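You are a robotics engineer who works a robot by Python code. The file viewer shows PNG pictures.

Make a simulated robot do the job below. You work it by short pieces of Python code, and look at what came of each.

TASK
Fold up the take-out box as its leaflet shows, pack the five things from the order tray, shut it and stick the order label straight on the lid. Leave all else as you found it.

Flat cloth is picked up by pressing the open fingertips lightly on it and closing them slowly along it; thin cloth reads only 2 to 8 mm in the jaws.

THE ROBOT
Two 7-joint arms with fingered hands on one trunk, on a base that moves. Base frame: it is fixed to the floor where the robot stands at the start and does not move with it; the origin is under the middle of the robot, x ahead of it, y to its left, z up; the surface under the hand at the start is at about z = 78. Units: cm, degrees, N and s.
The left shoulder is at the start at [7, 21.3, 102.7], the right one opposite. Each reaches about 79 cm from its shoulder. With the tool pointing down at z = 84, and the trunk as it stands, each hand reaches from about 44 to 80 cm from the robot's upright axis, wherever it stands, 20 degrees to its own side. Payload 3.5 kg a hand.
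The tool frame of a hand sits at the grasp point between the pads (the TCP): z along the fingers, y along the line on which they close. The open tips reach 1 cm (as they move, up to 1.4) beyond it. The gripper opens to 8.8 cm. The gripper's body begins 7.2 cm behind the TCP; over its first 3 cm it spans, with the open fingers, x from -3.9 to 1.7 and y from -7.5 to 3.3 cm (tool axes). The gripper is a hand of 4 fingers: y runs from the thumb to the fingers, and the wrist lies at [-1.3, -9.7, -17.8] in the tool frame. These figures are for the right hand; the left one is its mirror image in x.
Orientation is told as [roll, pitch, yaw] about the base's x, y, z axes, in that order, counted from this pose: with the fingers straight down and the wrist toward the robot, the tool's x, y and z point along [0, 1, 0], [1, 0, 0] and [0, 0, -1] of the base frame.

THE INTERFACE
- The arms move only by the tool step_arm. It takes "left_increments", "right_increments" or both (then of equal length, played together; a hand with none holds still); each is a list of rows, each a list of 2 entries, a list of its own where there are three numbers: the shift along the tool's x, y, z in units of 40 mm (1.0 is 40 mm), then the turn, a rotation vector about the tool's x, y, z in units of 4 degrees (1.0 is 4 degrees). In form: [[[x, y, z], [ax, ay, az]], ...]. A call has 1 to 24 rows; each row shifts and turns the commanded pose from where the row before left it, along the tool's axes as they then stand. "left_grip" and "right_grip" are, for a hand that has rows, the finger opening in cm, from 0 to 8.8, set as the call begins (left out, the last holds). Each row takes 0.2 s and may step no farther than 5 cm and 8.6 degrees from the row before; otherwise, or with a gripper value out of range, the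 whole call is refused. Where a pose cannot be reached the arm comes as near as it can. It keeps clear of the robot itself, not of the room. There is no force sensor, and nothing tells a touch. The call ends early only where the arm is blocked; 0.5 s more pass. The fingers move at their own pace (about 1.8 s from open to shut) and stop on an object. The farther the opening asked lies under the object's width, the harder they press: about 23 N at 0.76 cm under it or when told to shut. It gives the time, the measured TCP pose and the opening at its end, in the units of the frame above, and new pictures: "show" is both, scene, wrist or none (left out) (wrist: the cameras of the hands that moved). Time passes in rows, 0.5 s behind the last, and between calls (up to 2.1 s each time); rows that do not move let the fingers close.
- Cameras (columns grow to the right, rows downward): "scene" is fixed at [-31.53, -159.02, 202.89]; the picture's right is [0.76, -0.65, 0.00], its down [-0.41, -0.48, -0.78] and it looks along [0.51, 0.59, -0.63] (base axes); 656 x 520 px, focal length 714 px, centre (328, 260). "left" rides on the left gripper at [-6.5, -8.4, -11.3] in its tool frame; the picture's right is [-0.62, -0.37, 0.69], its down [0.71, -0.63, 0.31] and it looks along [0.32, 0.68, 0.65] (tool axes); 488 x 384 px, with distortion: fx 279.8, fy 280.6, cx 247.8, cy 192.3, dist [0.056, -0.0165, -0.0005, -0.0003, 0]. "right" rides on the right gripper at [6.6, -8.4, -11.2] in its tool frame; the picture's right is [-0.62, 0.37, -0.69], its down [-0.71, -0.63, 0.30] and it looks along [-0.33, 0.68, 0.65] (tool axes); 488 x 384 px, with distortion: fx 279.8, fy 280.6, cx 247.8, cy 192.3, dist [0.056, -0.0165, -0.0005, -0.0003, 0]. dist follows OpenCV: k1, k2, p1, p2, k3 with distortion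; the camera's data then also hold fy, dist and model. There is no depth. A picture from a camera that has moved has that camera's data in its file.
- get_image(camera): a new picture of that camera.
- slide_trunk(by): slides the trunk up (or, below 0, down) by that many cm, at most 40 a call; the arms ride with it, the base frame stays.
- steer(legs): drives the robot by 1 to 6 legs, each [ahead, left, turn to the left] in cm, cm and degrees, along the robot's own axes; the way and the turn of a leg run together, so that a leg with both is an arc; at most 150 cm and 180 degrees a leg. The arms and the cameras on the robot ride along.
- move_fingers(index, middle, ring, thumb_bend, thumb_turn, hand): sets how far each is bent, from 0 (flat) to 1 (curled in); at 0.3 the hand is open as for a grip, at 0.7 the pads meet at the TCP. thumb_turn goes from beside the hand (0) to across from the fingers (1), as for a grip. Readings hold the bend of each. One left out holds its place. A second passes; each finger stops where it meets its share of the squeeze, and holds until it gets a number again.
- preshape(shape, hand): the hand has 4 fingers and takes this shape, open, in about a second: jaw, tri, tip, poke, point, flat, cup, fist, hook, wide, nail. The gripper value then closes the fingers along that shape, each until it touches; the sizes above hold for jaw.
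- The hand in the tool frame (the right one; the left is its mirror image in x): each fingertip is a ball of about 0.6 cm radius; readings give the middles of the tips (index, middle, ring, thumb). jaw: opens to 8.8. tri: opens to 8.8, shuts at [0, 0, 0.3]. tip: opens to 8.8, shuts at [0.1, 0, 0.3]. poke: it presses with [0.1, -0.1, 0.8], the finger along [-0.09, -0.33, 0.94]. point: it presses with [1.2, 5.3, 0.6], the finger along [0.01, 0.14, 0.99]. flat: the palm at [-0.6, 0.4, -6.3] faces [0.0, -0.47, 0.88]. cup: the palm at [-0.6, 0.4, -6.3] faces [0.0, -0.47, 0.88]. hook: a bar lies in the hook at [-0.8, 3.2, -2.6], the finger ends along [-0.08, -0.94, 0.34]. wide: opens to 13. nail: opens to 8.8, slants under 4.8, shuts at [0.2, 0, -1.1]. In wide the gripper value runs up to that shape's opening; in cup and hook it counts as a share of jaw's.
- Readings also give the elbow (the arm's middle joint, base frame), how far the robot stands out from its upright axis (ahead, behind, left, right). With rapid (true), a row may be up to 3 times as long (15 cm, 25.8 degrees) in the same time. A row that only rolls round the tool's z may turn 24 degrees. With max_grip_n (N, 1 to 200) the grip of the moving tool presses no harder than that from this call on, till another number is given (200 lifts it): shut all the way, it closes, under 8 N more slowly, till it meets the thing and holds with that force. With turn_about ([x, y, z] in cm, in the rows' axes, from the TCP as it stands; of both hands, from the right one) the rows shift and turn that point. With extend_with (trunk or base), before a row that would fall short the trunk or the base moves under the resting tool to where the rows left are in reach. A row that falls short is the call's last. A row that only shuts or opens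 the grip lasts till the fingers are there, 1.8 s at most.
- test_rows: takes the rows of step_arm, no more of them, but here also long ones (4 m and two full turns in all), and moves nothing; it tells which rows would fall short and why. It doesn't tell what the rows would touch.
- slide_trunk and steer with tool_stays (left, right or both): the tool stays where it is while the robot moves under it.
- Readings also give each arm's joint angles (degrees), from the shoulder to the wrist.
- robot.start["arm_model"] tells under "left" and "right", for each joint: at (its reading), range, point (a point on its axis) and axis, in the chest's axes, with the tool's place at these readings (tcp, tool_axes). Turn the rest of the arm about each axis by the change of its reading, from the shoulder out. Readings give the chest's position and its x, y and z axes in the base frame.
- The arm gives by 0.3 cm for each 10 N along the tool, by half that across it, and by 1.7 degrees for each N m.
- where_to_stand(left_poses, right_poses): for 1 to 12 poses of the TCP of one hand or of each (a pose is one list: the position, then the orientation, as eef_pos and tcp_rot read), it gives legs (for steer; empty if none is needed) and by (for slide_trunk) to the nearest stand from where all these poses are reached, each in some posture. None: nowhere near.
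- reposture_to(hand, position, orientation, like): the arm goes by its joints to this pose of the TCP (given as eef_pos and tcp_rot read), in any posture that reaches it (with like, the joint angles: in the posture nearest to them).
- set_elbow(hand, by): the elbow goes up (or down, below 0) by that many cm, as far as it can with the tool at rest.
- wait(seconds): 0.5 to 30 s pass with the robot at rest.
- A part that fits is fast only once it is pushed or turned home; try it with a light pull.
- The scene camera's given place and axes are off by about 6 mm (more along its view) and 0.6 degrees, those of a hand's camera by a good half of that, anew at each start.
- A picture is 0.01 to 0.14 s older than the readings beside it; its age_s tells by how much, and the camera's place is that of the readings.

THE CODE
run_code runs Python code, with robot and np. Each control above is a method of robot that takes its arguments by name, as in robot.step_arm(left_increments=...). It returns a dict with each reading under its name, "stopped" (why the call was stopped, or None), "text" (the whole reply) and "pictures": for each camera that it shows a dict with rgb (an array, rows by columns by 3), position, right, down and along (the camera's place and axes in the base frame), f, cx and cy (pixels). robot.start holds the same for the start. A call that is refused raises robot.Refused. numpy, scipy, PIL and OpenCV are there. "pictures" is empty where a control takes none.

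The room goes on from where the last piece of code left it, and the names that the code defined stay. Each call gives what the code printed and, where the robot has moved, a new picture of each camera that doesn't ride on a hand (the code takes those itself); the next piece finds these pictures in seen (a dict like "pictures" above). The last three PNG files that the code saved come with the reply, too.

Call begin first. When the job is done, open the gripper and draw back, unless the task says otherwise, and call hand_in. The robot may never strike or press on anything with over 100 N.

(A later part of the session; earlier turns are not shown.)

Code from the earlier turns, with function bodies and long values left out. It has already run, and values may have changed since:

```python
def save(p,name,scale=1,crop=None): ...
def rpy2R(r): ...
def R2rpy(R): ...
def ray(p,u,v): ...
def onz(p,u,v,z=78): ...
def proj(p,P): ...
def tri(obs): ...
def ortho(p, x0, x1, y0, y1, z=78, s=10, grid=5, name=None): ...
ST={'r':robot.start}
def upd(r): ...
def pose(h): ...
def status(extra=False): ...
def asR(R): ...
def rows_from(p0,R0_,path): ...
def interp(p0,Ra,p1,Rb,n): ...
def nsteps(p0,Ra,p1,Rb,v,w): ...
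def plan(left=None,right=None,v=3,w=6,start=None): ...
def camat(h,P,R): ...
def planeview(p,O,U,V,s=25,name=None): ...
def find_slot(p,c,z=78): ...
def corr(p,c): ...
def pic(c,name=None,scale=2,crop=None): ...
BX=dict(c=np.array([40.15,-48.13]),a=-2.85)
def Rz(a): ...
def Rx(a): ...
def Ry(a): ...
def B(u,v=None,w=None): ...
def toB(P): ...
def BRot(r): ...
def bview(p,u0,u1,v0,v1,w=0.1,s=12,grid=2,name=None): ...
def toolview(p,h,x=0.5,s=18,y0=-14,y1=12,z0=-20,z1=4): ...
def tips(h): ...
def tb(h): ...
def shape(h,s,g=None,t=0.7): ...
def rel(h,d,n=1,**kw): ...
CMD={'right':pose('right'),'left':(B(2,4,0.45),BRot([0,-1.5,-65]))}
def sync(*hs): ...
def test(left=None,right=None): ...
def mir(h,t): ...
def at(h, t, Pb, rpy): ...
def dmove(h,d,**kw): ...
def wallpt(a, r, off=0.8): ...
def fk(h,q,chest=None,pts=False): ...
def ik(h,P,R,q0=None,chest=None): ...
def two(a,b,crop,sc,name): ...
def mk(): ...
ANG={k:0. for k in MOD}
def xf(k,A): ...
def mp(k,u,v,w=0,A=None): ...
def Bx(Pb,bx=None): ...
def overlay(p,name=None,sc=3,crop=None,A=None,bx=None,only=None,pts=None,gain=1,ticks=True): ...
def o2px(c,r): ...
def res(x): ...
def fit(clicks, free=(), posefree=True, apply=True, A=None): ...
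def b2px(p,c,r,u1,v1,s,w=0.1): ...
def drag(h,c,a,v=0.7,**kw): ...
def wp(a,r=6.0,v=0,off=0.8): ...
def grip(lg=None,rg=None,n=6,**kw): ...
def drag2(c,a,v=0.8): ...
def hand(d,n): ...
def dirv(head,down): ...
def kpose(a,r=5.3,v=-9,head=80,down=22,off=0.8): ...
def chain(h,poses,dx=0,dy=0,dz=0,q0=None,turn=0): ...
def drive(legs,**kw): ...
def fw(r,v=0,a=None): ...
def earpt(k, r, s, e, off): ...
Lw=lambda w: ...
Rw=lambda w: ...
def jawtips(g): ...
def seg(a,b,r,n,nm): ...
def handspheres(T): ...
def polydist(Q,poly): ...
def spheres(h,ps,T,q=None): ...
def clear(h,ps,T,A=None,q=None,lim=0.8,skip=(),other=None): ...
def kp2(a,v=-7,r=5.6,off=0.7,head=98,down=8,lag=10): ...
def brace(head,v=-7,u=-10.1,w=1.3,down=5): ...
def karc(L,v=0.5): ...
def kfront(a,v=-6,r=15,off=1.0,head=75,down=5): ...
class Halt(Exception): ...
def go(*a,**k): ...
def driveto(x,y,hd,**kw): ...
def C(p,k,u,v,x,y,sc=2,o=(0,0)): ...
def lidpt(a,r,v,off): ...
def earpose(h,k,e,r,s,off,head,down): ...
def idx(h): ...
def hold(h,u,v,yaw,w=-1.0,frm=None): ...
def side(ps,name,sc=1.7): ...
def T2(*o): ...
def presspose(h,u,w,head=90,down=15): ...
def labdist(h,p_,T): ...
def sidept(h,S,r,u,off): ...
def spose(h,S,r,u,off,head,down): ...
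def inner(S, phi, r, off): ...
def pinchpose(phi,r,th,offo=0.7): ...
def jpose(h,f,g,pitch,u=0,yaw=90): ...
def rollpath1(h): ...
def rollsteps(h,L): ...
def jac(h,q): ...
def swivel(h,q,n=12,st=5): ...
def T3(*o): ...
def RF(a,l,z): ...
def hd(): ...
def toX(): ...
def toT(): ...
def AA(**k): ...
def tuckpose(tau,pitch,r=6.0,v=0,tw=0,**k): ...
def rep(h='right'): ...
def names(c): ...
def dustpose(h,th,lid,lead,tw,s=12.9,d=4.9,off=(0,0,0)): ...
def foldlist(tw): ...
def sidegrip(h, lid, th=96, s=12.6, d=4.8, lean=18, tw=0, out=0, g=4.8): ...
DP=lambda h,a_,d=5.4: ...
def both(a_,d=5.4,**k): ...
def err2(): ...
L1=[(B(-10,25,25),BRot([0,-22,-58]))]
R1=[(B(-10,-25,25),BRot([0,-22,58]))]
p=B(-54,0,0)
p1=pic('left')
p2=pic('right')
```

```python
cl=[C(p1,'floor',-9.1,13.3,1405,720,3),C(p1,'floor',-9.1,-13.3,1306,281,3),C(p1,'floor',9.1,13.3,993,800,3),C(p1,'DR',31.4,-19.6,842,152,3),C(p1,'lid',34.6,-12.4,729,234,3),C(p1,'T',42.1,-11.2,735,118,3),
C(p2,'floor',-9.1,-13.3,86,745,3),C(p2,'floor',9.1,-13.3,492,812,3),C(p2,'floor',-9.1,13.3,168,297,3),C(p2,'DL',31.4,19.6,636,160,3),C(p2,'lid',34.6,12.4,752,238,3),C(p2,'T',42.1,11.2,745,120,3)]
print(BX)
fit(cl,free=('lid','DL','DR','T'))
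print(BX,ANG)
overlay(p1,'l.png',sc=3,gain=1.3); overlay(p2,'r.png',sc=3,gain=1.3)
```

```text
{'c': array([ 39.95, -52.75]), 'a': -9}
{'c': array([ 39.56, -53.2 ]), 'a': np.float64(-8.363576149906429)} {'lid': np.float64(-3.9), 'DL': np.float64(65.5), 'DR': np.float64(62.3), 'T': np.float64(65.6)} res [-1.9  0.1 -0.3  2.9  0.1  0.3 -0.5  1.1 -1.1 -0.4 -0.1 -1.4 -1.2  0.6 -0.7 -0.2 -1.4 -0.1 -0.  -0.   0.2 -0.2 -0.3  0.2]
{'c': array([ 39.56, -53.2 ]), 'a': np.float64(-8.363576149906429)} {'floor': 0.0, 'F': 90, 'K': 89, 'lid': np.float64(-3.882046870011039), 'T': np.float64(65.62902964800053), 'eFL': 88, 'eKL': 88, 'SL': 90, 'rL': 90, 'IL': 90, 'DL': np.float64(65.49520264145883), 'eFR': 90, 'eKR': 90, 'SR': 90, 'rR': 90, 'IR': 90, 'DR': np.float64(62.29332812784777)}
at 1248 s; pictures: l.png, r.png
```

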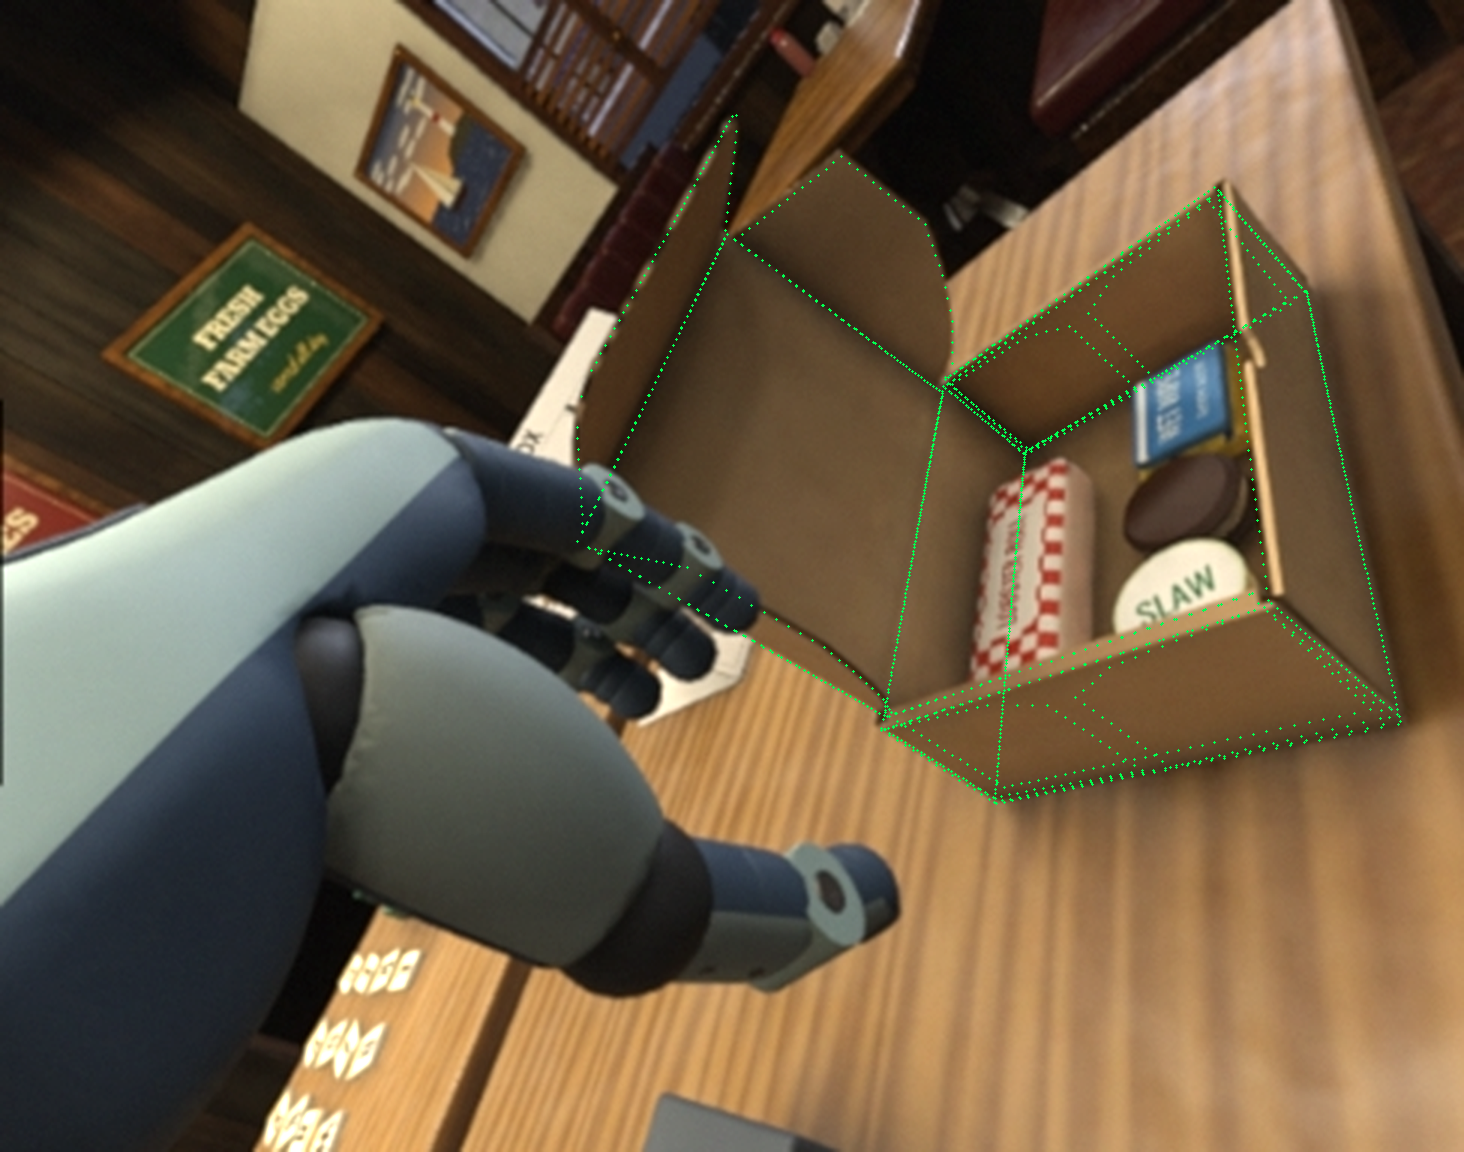

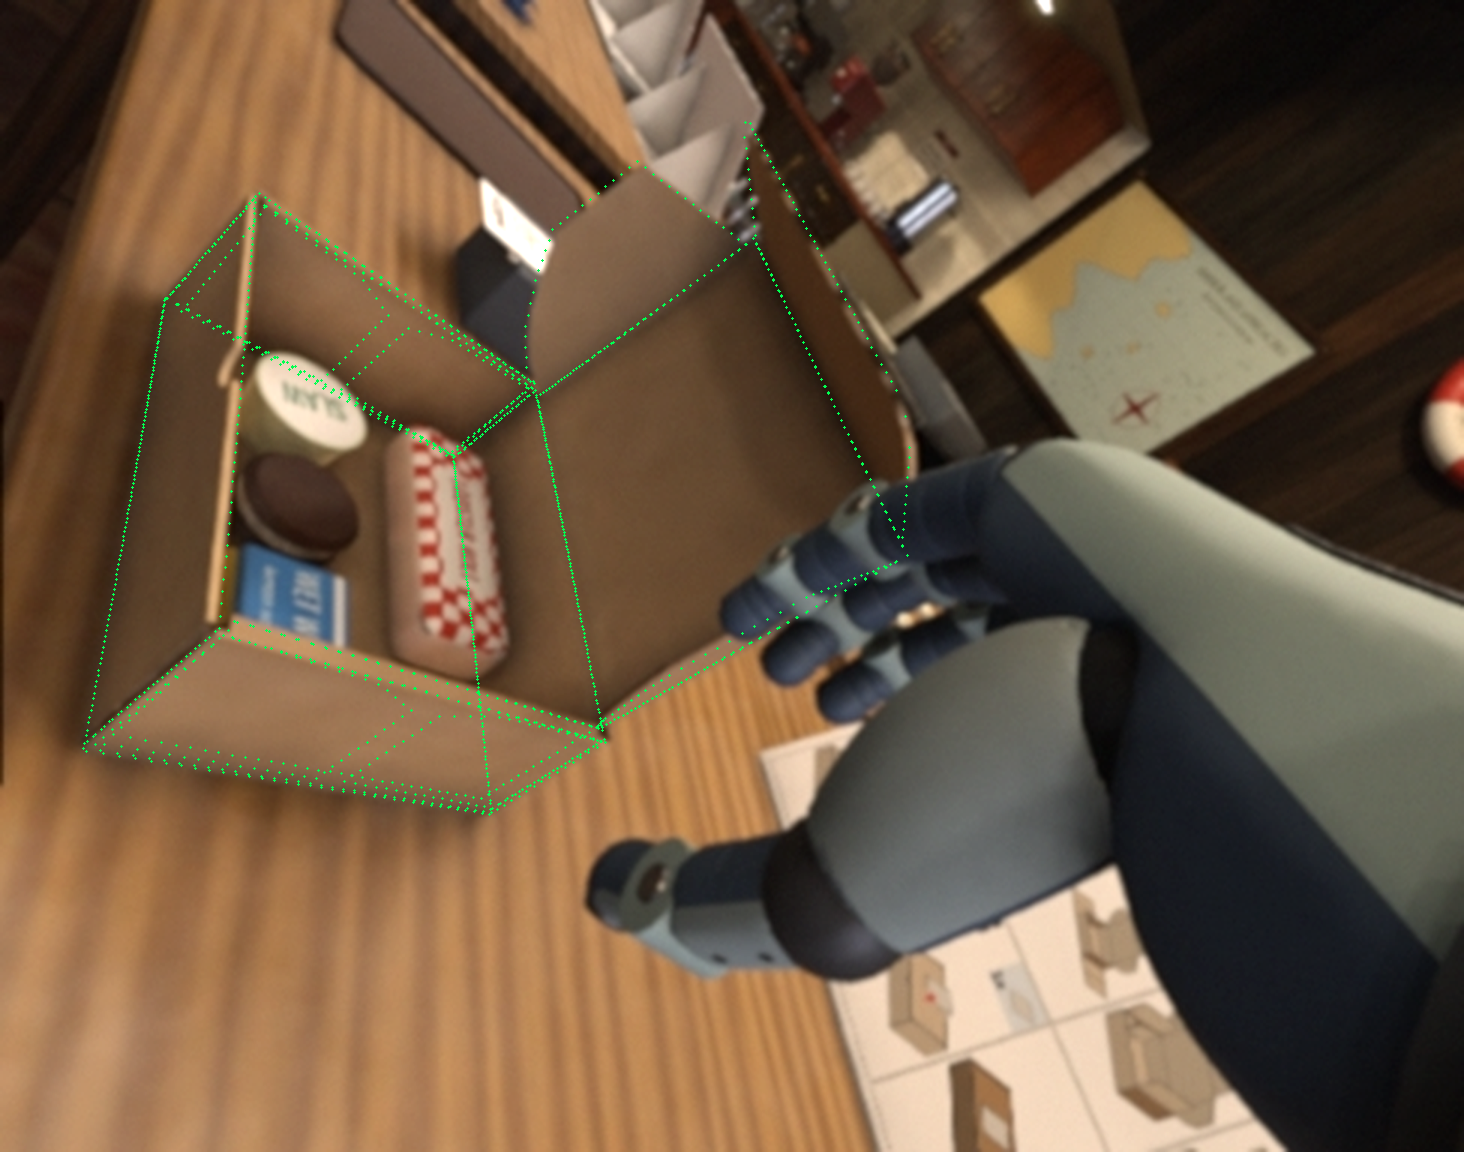

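```python
BX['a']=float(BX['a']); ANG.update({k:float(v) for k,v in ANG.items()})
SG=lambda h,l_,out=0,**k: sidegrip(h,l_,g=5.4,tw=12,out=out,**k)
a1={h:SG(h,-3.9,9) for h in ('left','right')}; a2={h:SG(h,-3.9,4.5) for h in ('left','right')}
pathL=[a1['left'],a2['left']]+[SG('left',l_) for l_ in (-3.9,12,27,42,58)]
pathR=[a1['right'],a2['right']]+[SG('right',l_) for l_ in (-3.9,12,27,42,58)]
ok=test(left=pathL,right=pathR)
if ok:
    grip(5.4,5.4,n=2,max_grip_n=200)
    go(left=pathL[:2],right=pathR[:2],v=1.3)
    p1=pic('left'); p2=pic('right')
    overlay(p1,'l.png',sc=2,gain=1.3); overlay(p2,'r.png',sc=2,gain=1.3); print(tb('left'),tb('right'))
```

```text
every row is in reach
open 5.27 5.35 None
left B [ 8.9  16.57 20.75] [-80.2   8.2 -17.9] err [ 0.15 -0.03  0.08] 0.2 op 5.27 J [91, 48, 90, 63, 22, -53, -17]
right B [  8.91 -16.47  20.51] [80.2  8.7 18. ] err [ 0.16  0.12 -0.16] 0.4 op 5.35 J [91, 44, 89, 56, 25, -58, -20]
[[12.   15.19 20.7 ]
 [11.85 15.53 19.33]
 [11.83 16.02 18.02]
 [ 5.78 17.35 21.22]] [[ 11.86 -14.99  20.43]
 [ 11.83 -15.35  19.06]
 [ 11.86 -15.93  17.73]
 [  5.73 -17.27  20.93]]
at 1253 s; pictures: scene, l.png, r.png
```

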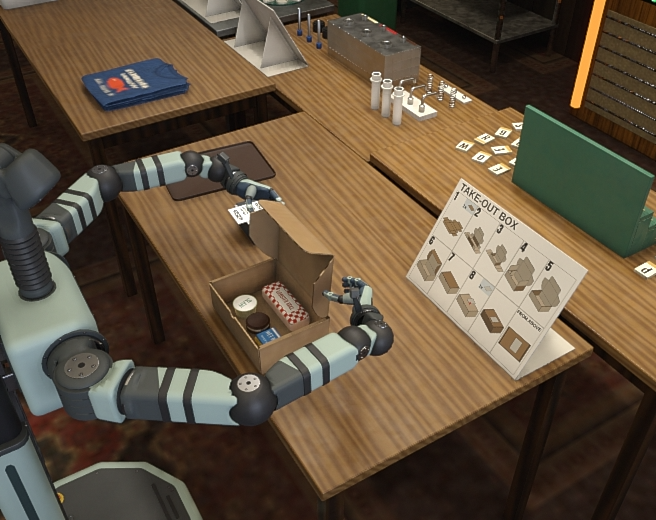

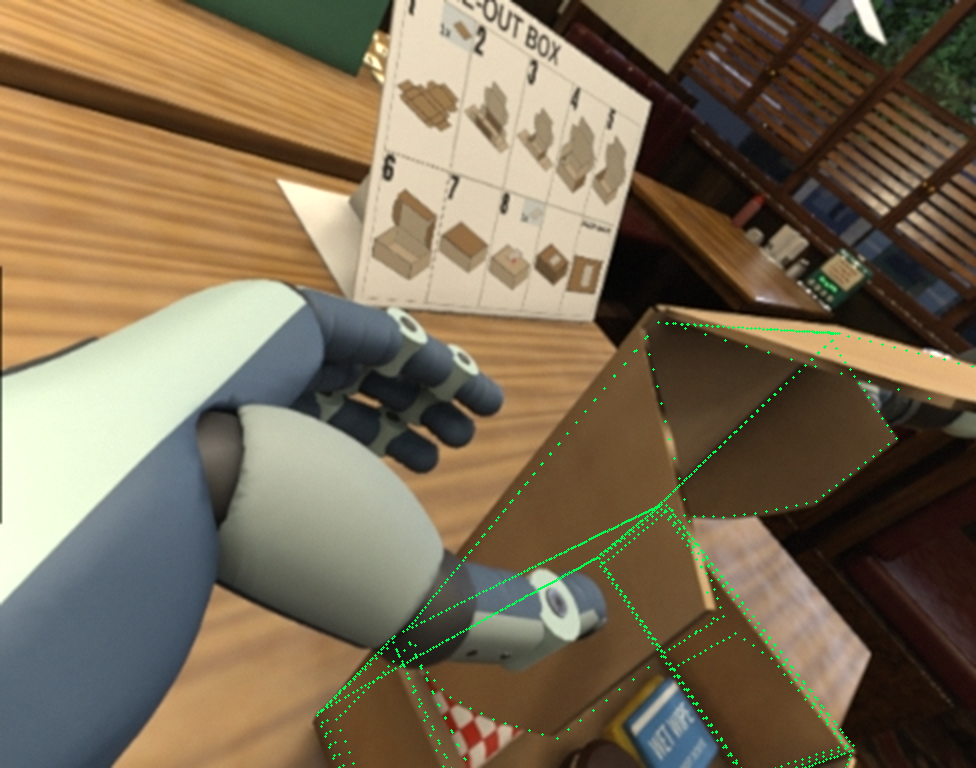

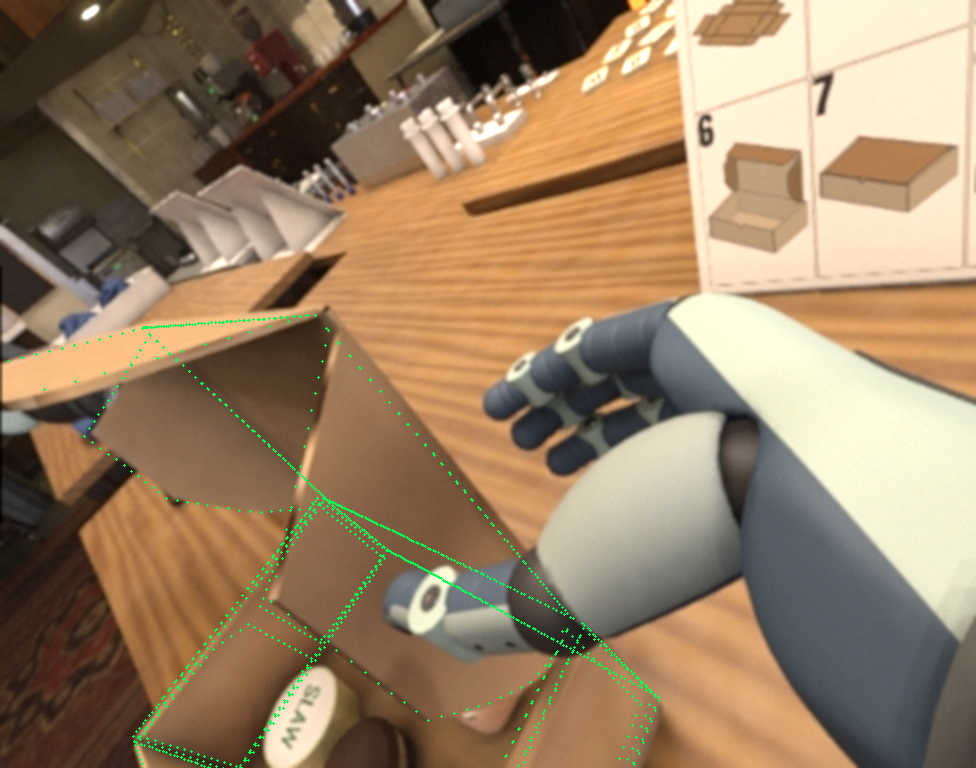

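```python
go(left=SG('left',-3.9),right=SG('right',-3.9),v=0.5,touch=True); err2()
q1=pic('left'); q2=pic('right')
go(left=[SG('left',l_) for l_ in (8,20)],right=[SG('right',l_) for l_ in (8,20)],v=0.5,w=2.5,touch=True); err2()
p1=pic('left'); p2=pic('right')
A1=AA(DL=96,DR=96,lid=18)
side([q1,q2],'a.png')
overlay(p1,'l.png',sc=2,gain=1.3,A=A1); overlay(p2,'r.png',sc=2,gain=1.3,A=A1)
```

```text
left B [ 8.98 12.1  20.75] [-80.2   8.2 -18. ] err [0.23 0.   0.08] 0.3 op 5.35 J [89, 45, 92, 67, 21, -46, -15]
right B [  8.87 -12.22  20.52] [80.2  8.7 18.1] err [ 0.12 -0.13 -0.15] 0.5 op 5.42 J [90, 42, 92, 62, 24, -51, -17]
[([0.23, 0.0, 0.08], 0.3, 5.35), ([0.12, -0.13, -0.15], 0.5, 5.42)]
left B [ 3.76 12.04 19.36] [-72.7 -14.4 -18.4] err [ 0.06 -0.06 -0.03] 0.2 op 5.51 J [82, 57, 94, 89, 6, -35, -30]
right B [  3.73 -12.13  19.29] [ 72.5 -14.3  18.2] err [ 0.03 -0.03 -0.1 ] 0.3 op 4.42 J [80, 55, 98, 85, 10, -39, -33]
[([0.06, -0.06, -0.03], 0.2, 5.51), ([0.03, -0.03, -0.1], 0.3, 4.42)]
at 1259 s; pictures: scene, a.png, l.png, r.png
```

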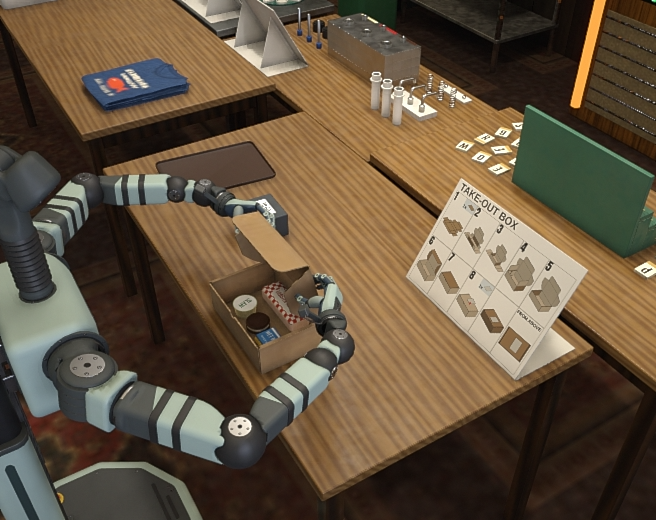

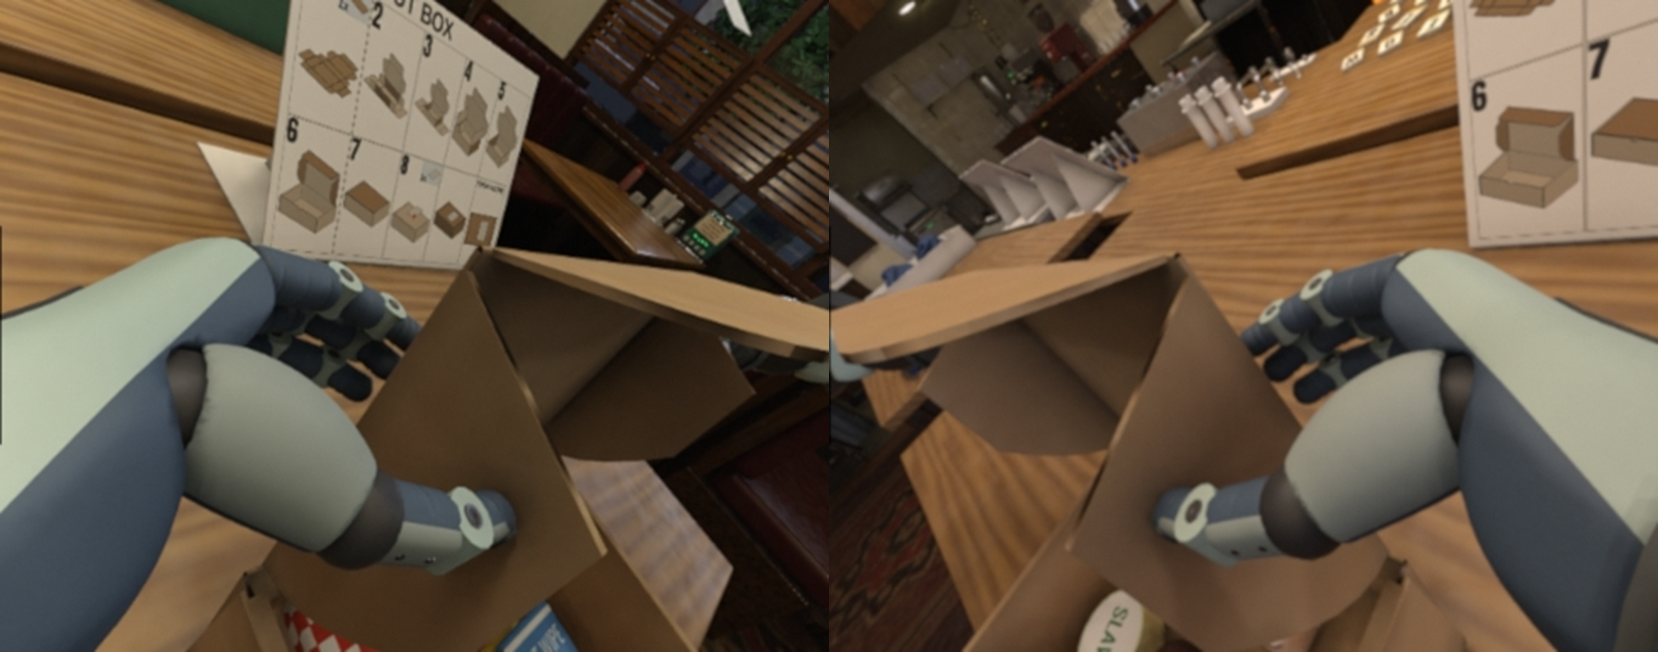

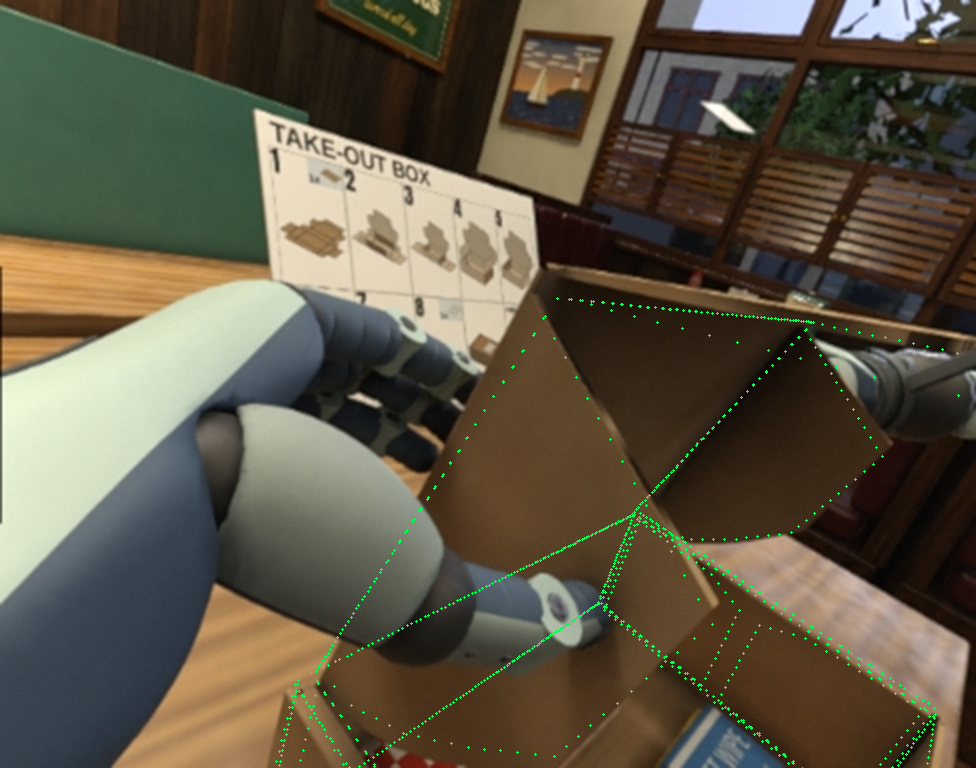

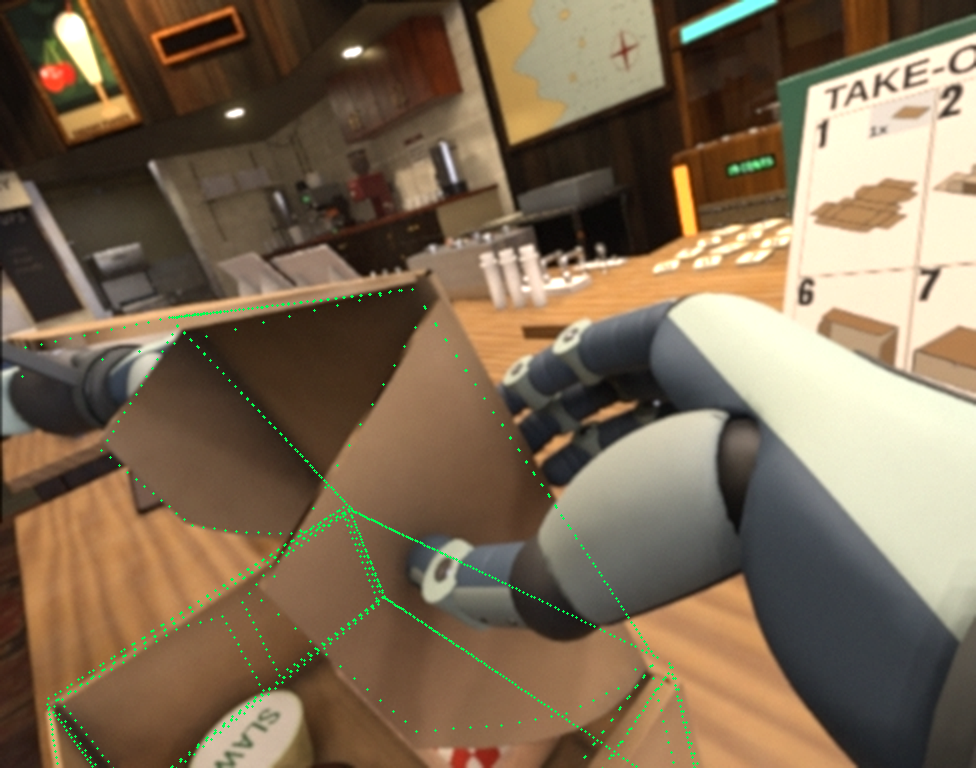

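```python
print(tb('left'),tb('right'))
save(p1,'a.png',3,crop=(120,120,488,384)); save(p2,'b.png',3,crop=(0,120,368,384))
cl=[C(p1,'DL',31.4,19.6,717,603),C(p1,'lid',34.6,12.4,541,268),C(p1,'DR',31.4,-19.6,890,441),C(p2,'DL',31.4,19.6,103,441),C(p2,'lid',34.6,-12.4,429,273),C(p2,'DR',31.4,-19.6,256,583)]
fit(cl,free=('lid','DL','DR'),posefree=False,apply=False,A=A1)
```

```text
[[ 6.61 10.65 20.56]
 [ 7.02 11.   19.25]
 [ 7.53 11.49 18.04]
 [ 0.47 12.82 18.39]] [[  6.23 -10.84  20.43]
 [  6.72 -11.14  19.13]
 [  7.15 -11.81  17.8 ]
 [  1.37 -12.7   18.66]]
{'c': array([ 39.56, -53.2 ]), 'a': np.float64(-8.363488182320307)} {'lid': np.float64(16.3), 'DL': np.float64(95.7), 'DR': np.float64(94.1)} res [-7.7 -0.7  0.8  8.4 -5.9  2.9  0.6 -0.2 -2.   1.6  8.2 -0.5]
at 1259 s; pictures: a.png, b.png
```

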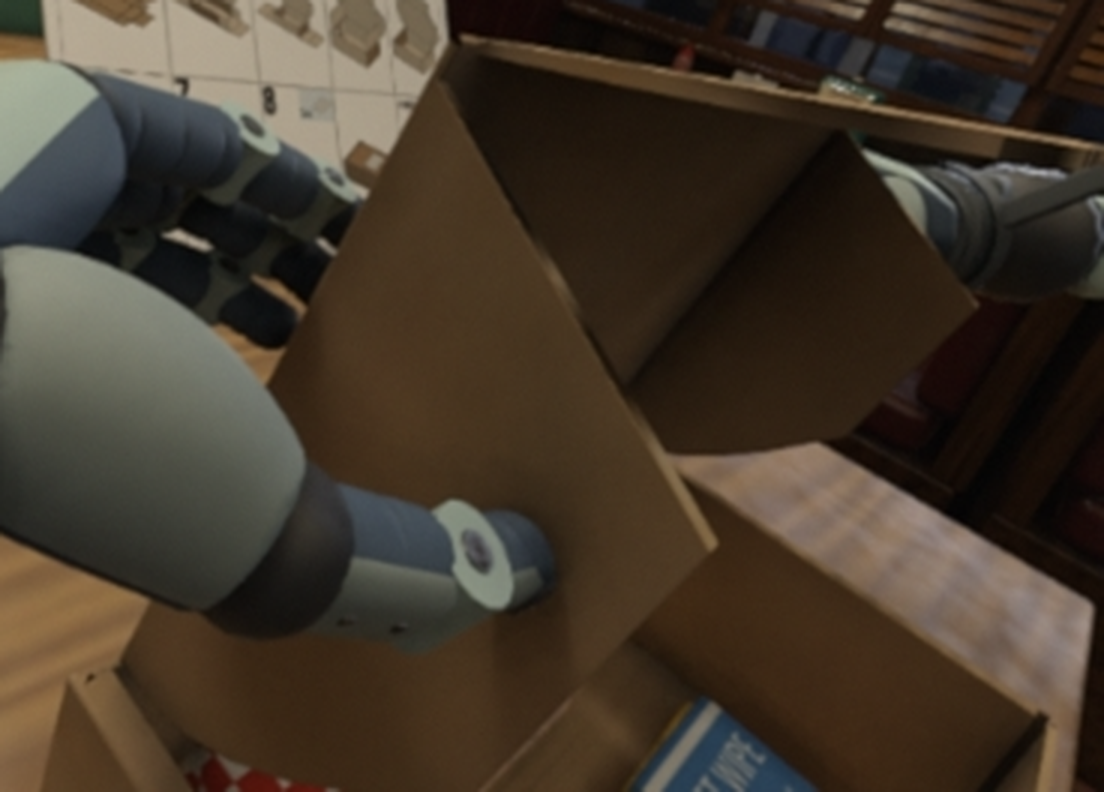

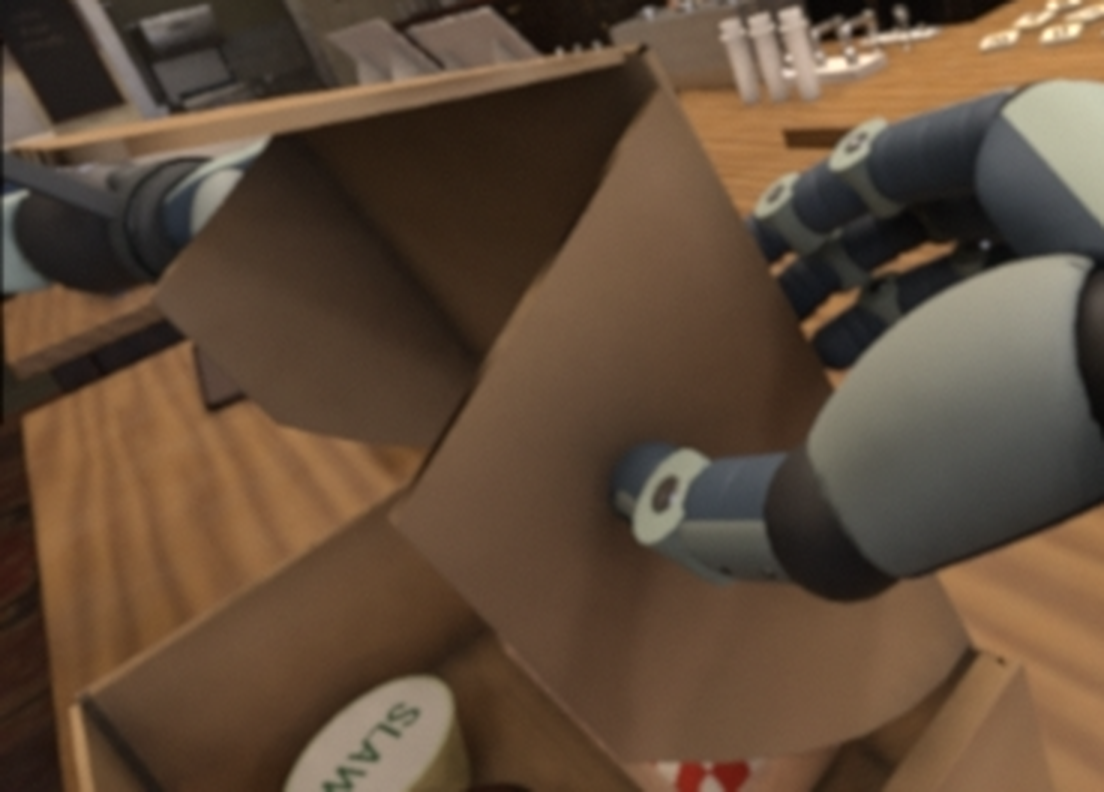

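```python
go(left=[SG('left',l_,-0.25) for l_ in (21,31,42)],right=[SG('right',l_,-0.25) for l_ in (21,31,42)],v=0.4,w=2,touch=True); err2()
p1=pic('left'); p2=pic('right')
A1=AA(DL=97,DR=97,lid=39)
overlay(p1,'l.png',sc=2,gain=1.3,A=A1); overlay(p2,'r.png',sc=2,gain=1.3,A=A1)
```

```text
left B [-0.02 11.81 16.62] [-64.7 -35.3 -21.5] err [ 0.11 -0.04  0.13] 0.2 op 5.41 J [74, 62, 91, 98, -11, -32, -50]
right B [ -0.08 -11.99  16.64] [ 64.6 -35.4  21.7] err [ 0.05 -0.15  0.15] 0.3 op 3.83 J [71, 61, 96, 95, -7, -37, -52]
[([0.11, -0.04, 0.13], 0.2, 5.41), ([0.05, -0.15, 0.15], 0.3, 3.83)]
at 1262 s; pictures: scene, l.png, r.png
```

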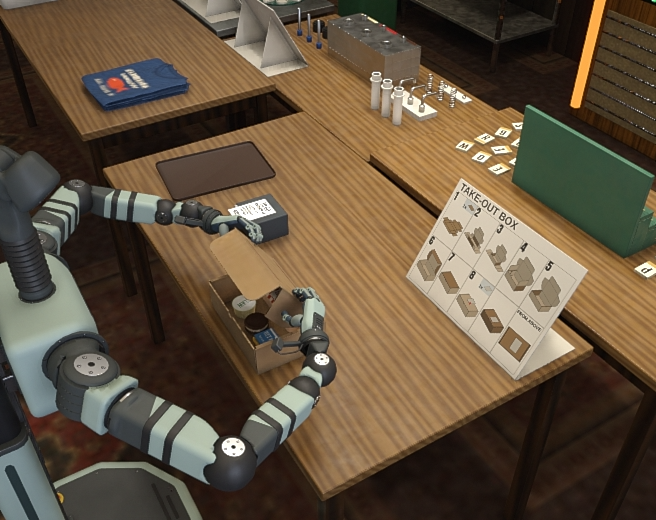

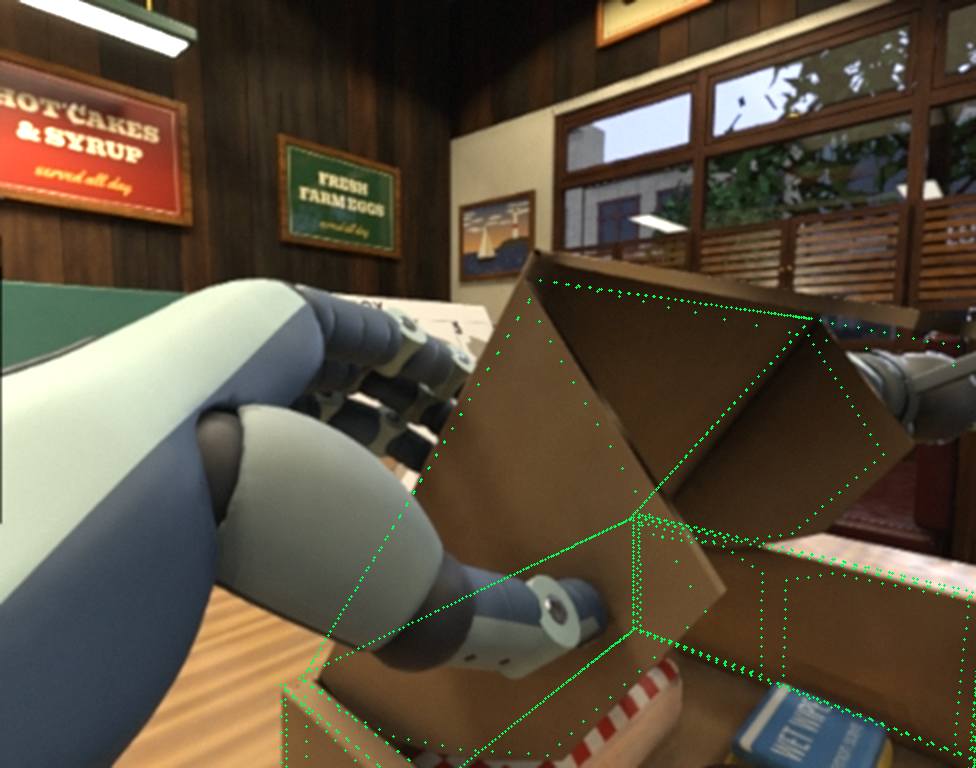

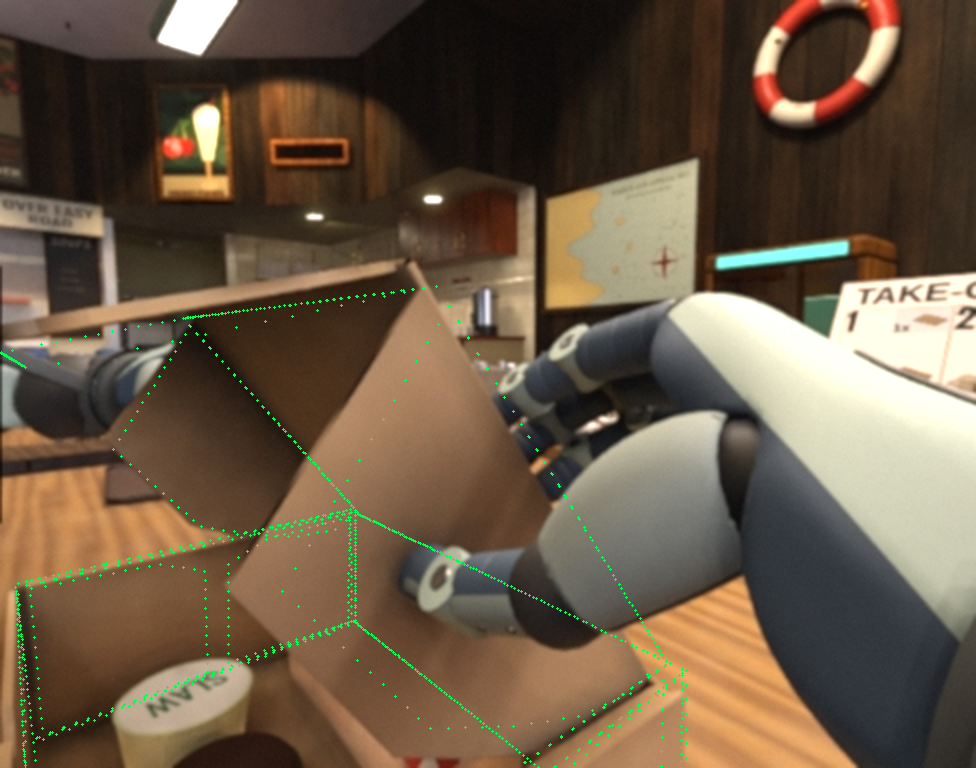

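```python
print(tb('left'),tb('right'),ST['r']['right_bend'],ST['r']['left_bend'])
go(left=[SG('left',l_,-0.25) for l_ in (50,57)],right=[SG('right',l_,-0.25) for l_ in (50,57)],v=0.4,w=2,touch=True); err2()
print(tb('left'),tb('right'))
p1=pic('left'); p2=pic('right')
A1=AA(DL=97,DR=97,lid=54)
overlay(p1,'l.png',sc=2,gain=1.3,A=A1); overlay(p2,'r.png',sc=2,gain=1.3,A=A1)
```

```text
[[ 2.17 10.45 18.81]
 [ 3.05 10.79 17.75]
 [ 3.98 11.28 16.82]
 [-2.61 12.63 14.66]] [[  1.53 -10.68  18.4 ]
 [  2.31 -11.13  17.26]
 [  3.1  -11.8   16.18]
 [ -2.02 -12.56  15.1 ]] [0.52, 0.53, 0.56, 0.51, 1.0] [0.45, 0.46, 0.46, 0.45, 1.0]
left B [-1.72 11.95 13.89] [-56.3 -48.6 -27.3] err [0.26 0.1  0.11] 0.3 op 5.36 J [69, 62, 88, 99, -22, -35, -65]
right B [ -2.04 -12.01  13.87] [ 56.  -49.   27.8] err [-0.05 -0.16  0.09] 0.4 op 3.85 J [66, 61, 94, 95, -18, -40, -66]
[([0.26, 0.1, 0.11], 0.3, 5.36), ([-0.05, -0.16, 0.09], 0.4, 3.85)]
[[-0.16 10.58 16.56]
 [ 0.96 10.92 15.76]
 [ 2.1  11.41 15.1 ]
 [-3.77 12.7  11.27]] [[ -0.95 -10.69  15.98]
 [  0.11 -11.14  15.08]
 [  1.15 -11.8   14.24]
 [ -3.61 -12.6   11.9 ]]
at 1264 s; pictures: scene, l.png, r.png
```

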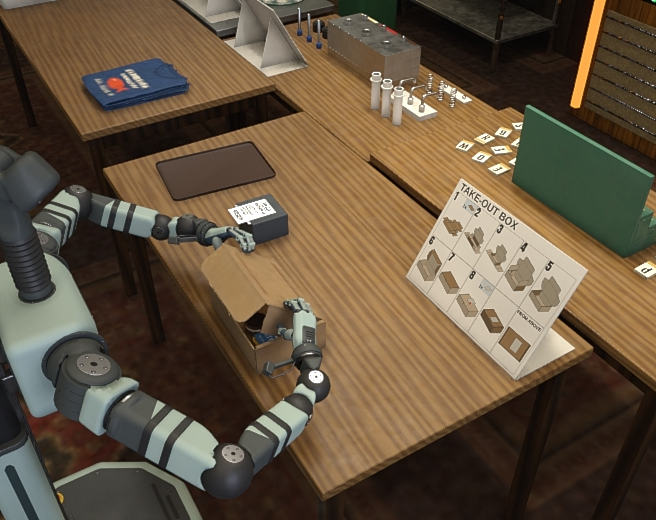

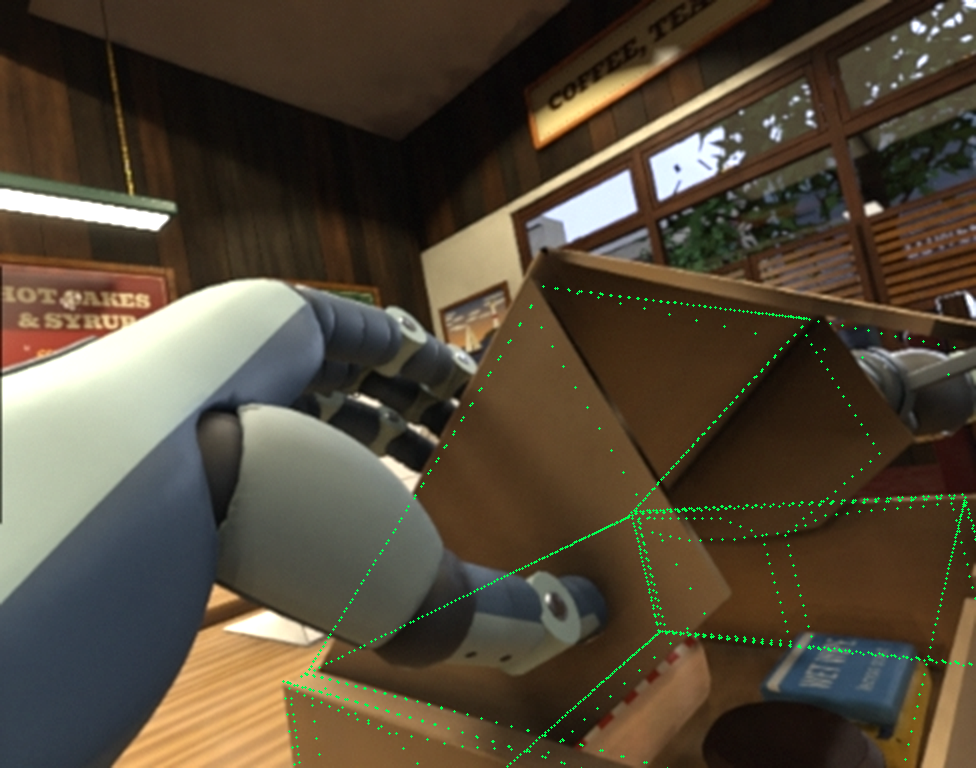

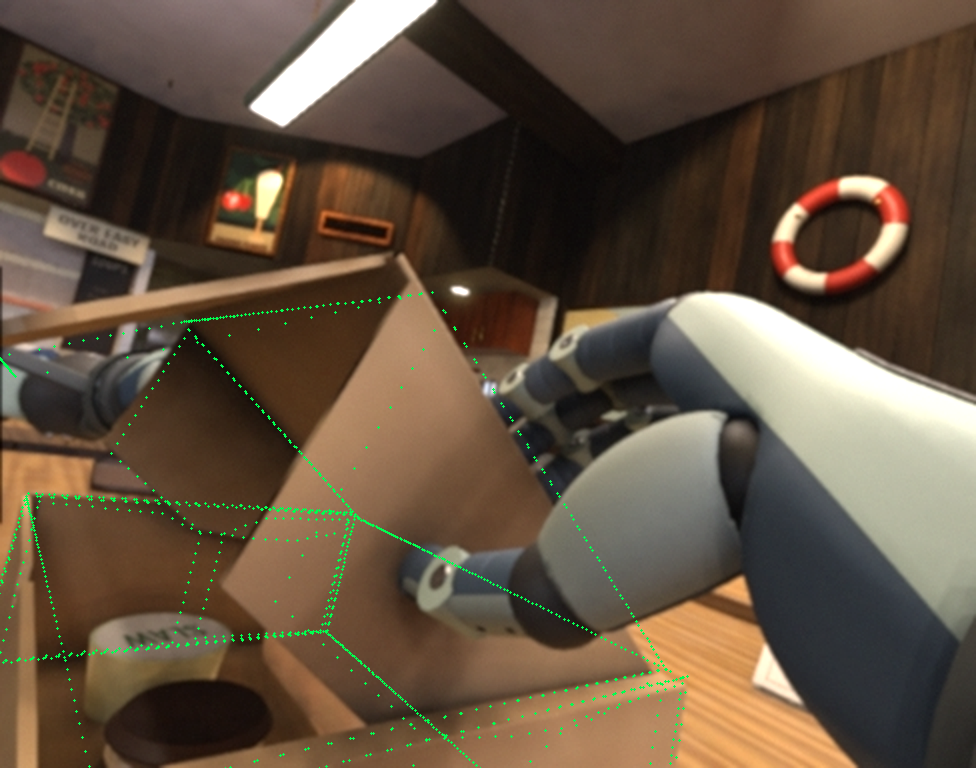

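```python
def pivot(h,toolpt,Rt,d=(0,0,0)):
    P_,R_=CMD[h]; c_=P_+R_@np.array(toolpt); Rn=R_@Rt
    return (c_-Rn@np.array(toolpt)+B(*d)-B(0,0,0),Rn)
Lp=pivot('left',[0.2,3.3,0.45],Rx(16))
go(left=Lp,right=SG('right',56.5,1.6),v=0.25,w=2,touch=True); err2(); print(tb('left'))
go(right=SG('right',55,8),v=0.8)
go(right=(B(-14,-20,22),BRot([0,-18,50])),v=1.5,rg=8.0)
p1=pic('left'); p2=pic('right')
A1=AA(DL=90,DR=90,lid=53)
overlay(p1,'l.png',sc=2,gain=1.3,A=A1); overlay(p2,'r.png',sc=3,gain=1.3,A=A1)
```

```text
left B [-1.54 12.59 14.25] [-44.2 -38.6 -44.4] err [ 0.29 -0.01 -0.05] 0.2 op 5.34 J [84, 61, 83, 94, -3, -44, -66]
right B [ -1.94 -13.76  13.7 ] [ 56.8 -48.5  26.7] err [-0.01 -0.06 -0.18] 0.3 op 5.28 J [66, 63, 94, 94, -19, -42, -64]
[([0.29, -0.01, -0.05], 0.2, 5.34), ([-0.01, -0.06, -0.18], 0.3, 5.28)]
[[-0.13 10.39 16.44]
 [ 1.01 10.79 15.66]
 [ 2.18 11.25 15.05]
 [-3.52 14.27 12.05]]
right B [ -1.76 -19.98  13.97] [ 57.4 -47.   26.3] err [ 0.01  0.11 -0.2 ] 0.2 op 5.28 J [65, 66, 95, 87, -21, -52, -58]
right B [-14.04 -20.13  22.13] [  0.1 -18.3  49.7] err [-0.04 -0.13  0.13] 0.4 op 7.97 J [110, 85, 105, 133, 56, -20, -74]
at 1272 s; pictures: scene, l.png, r.png
```

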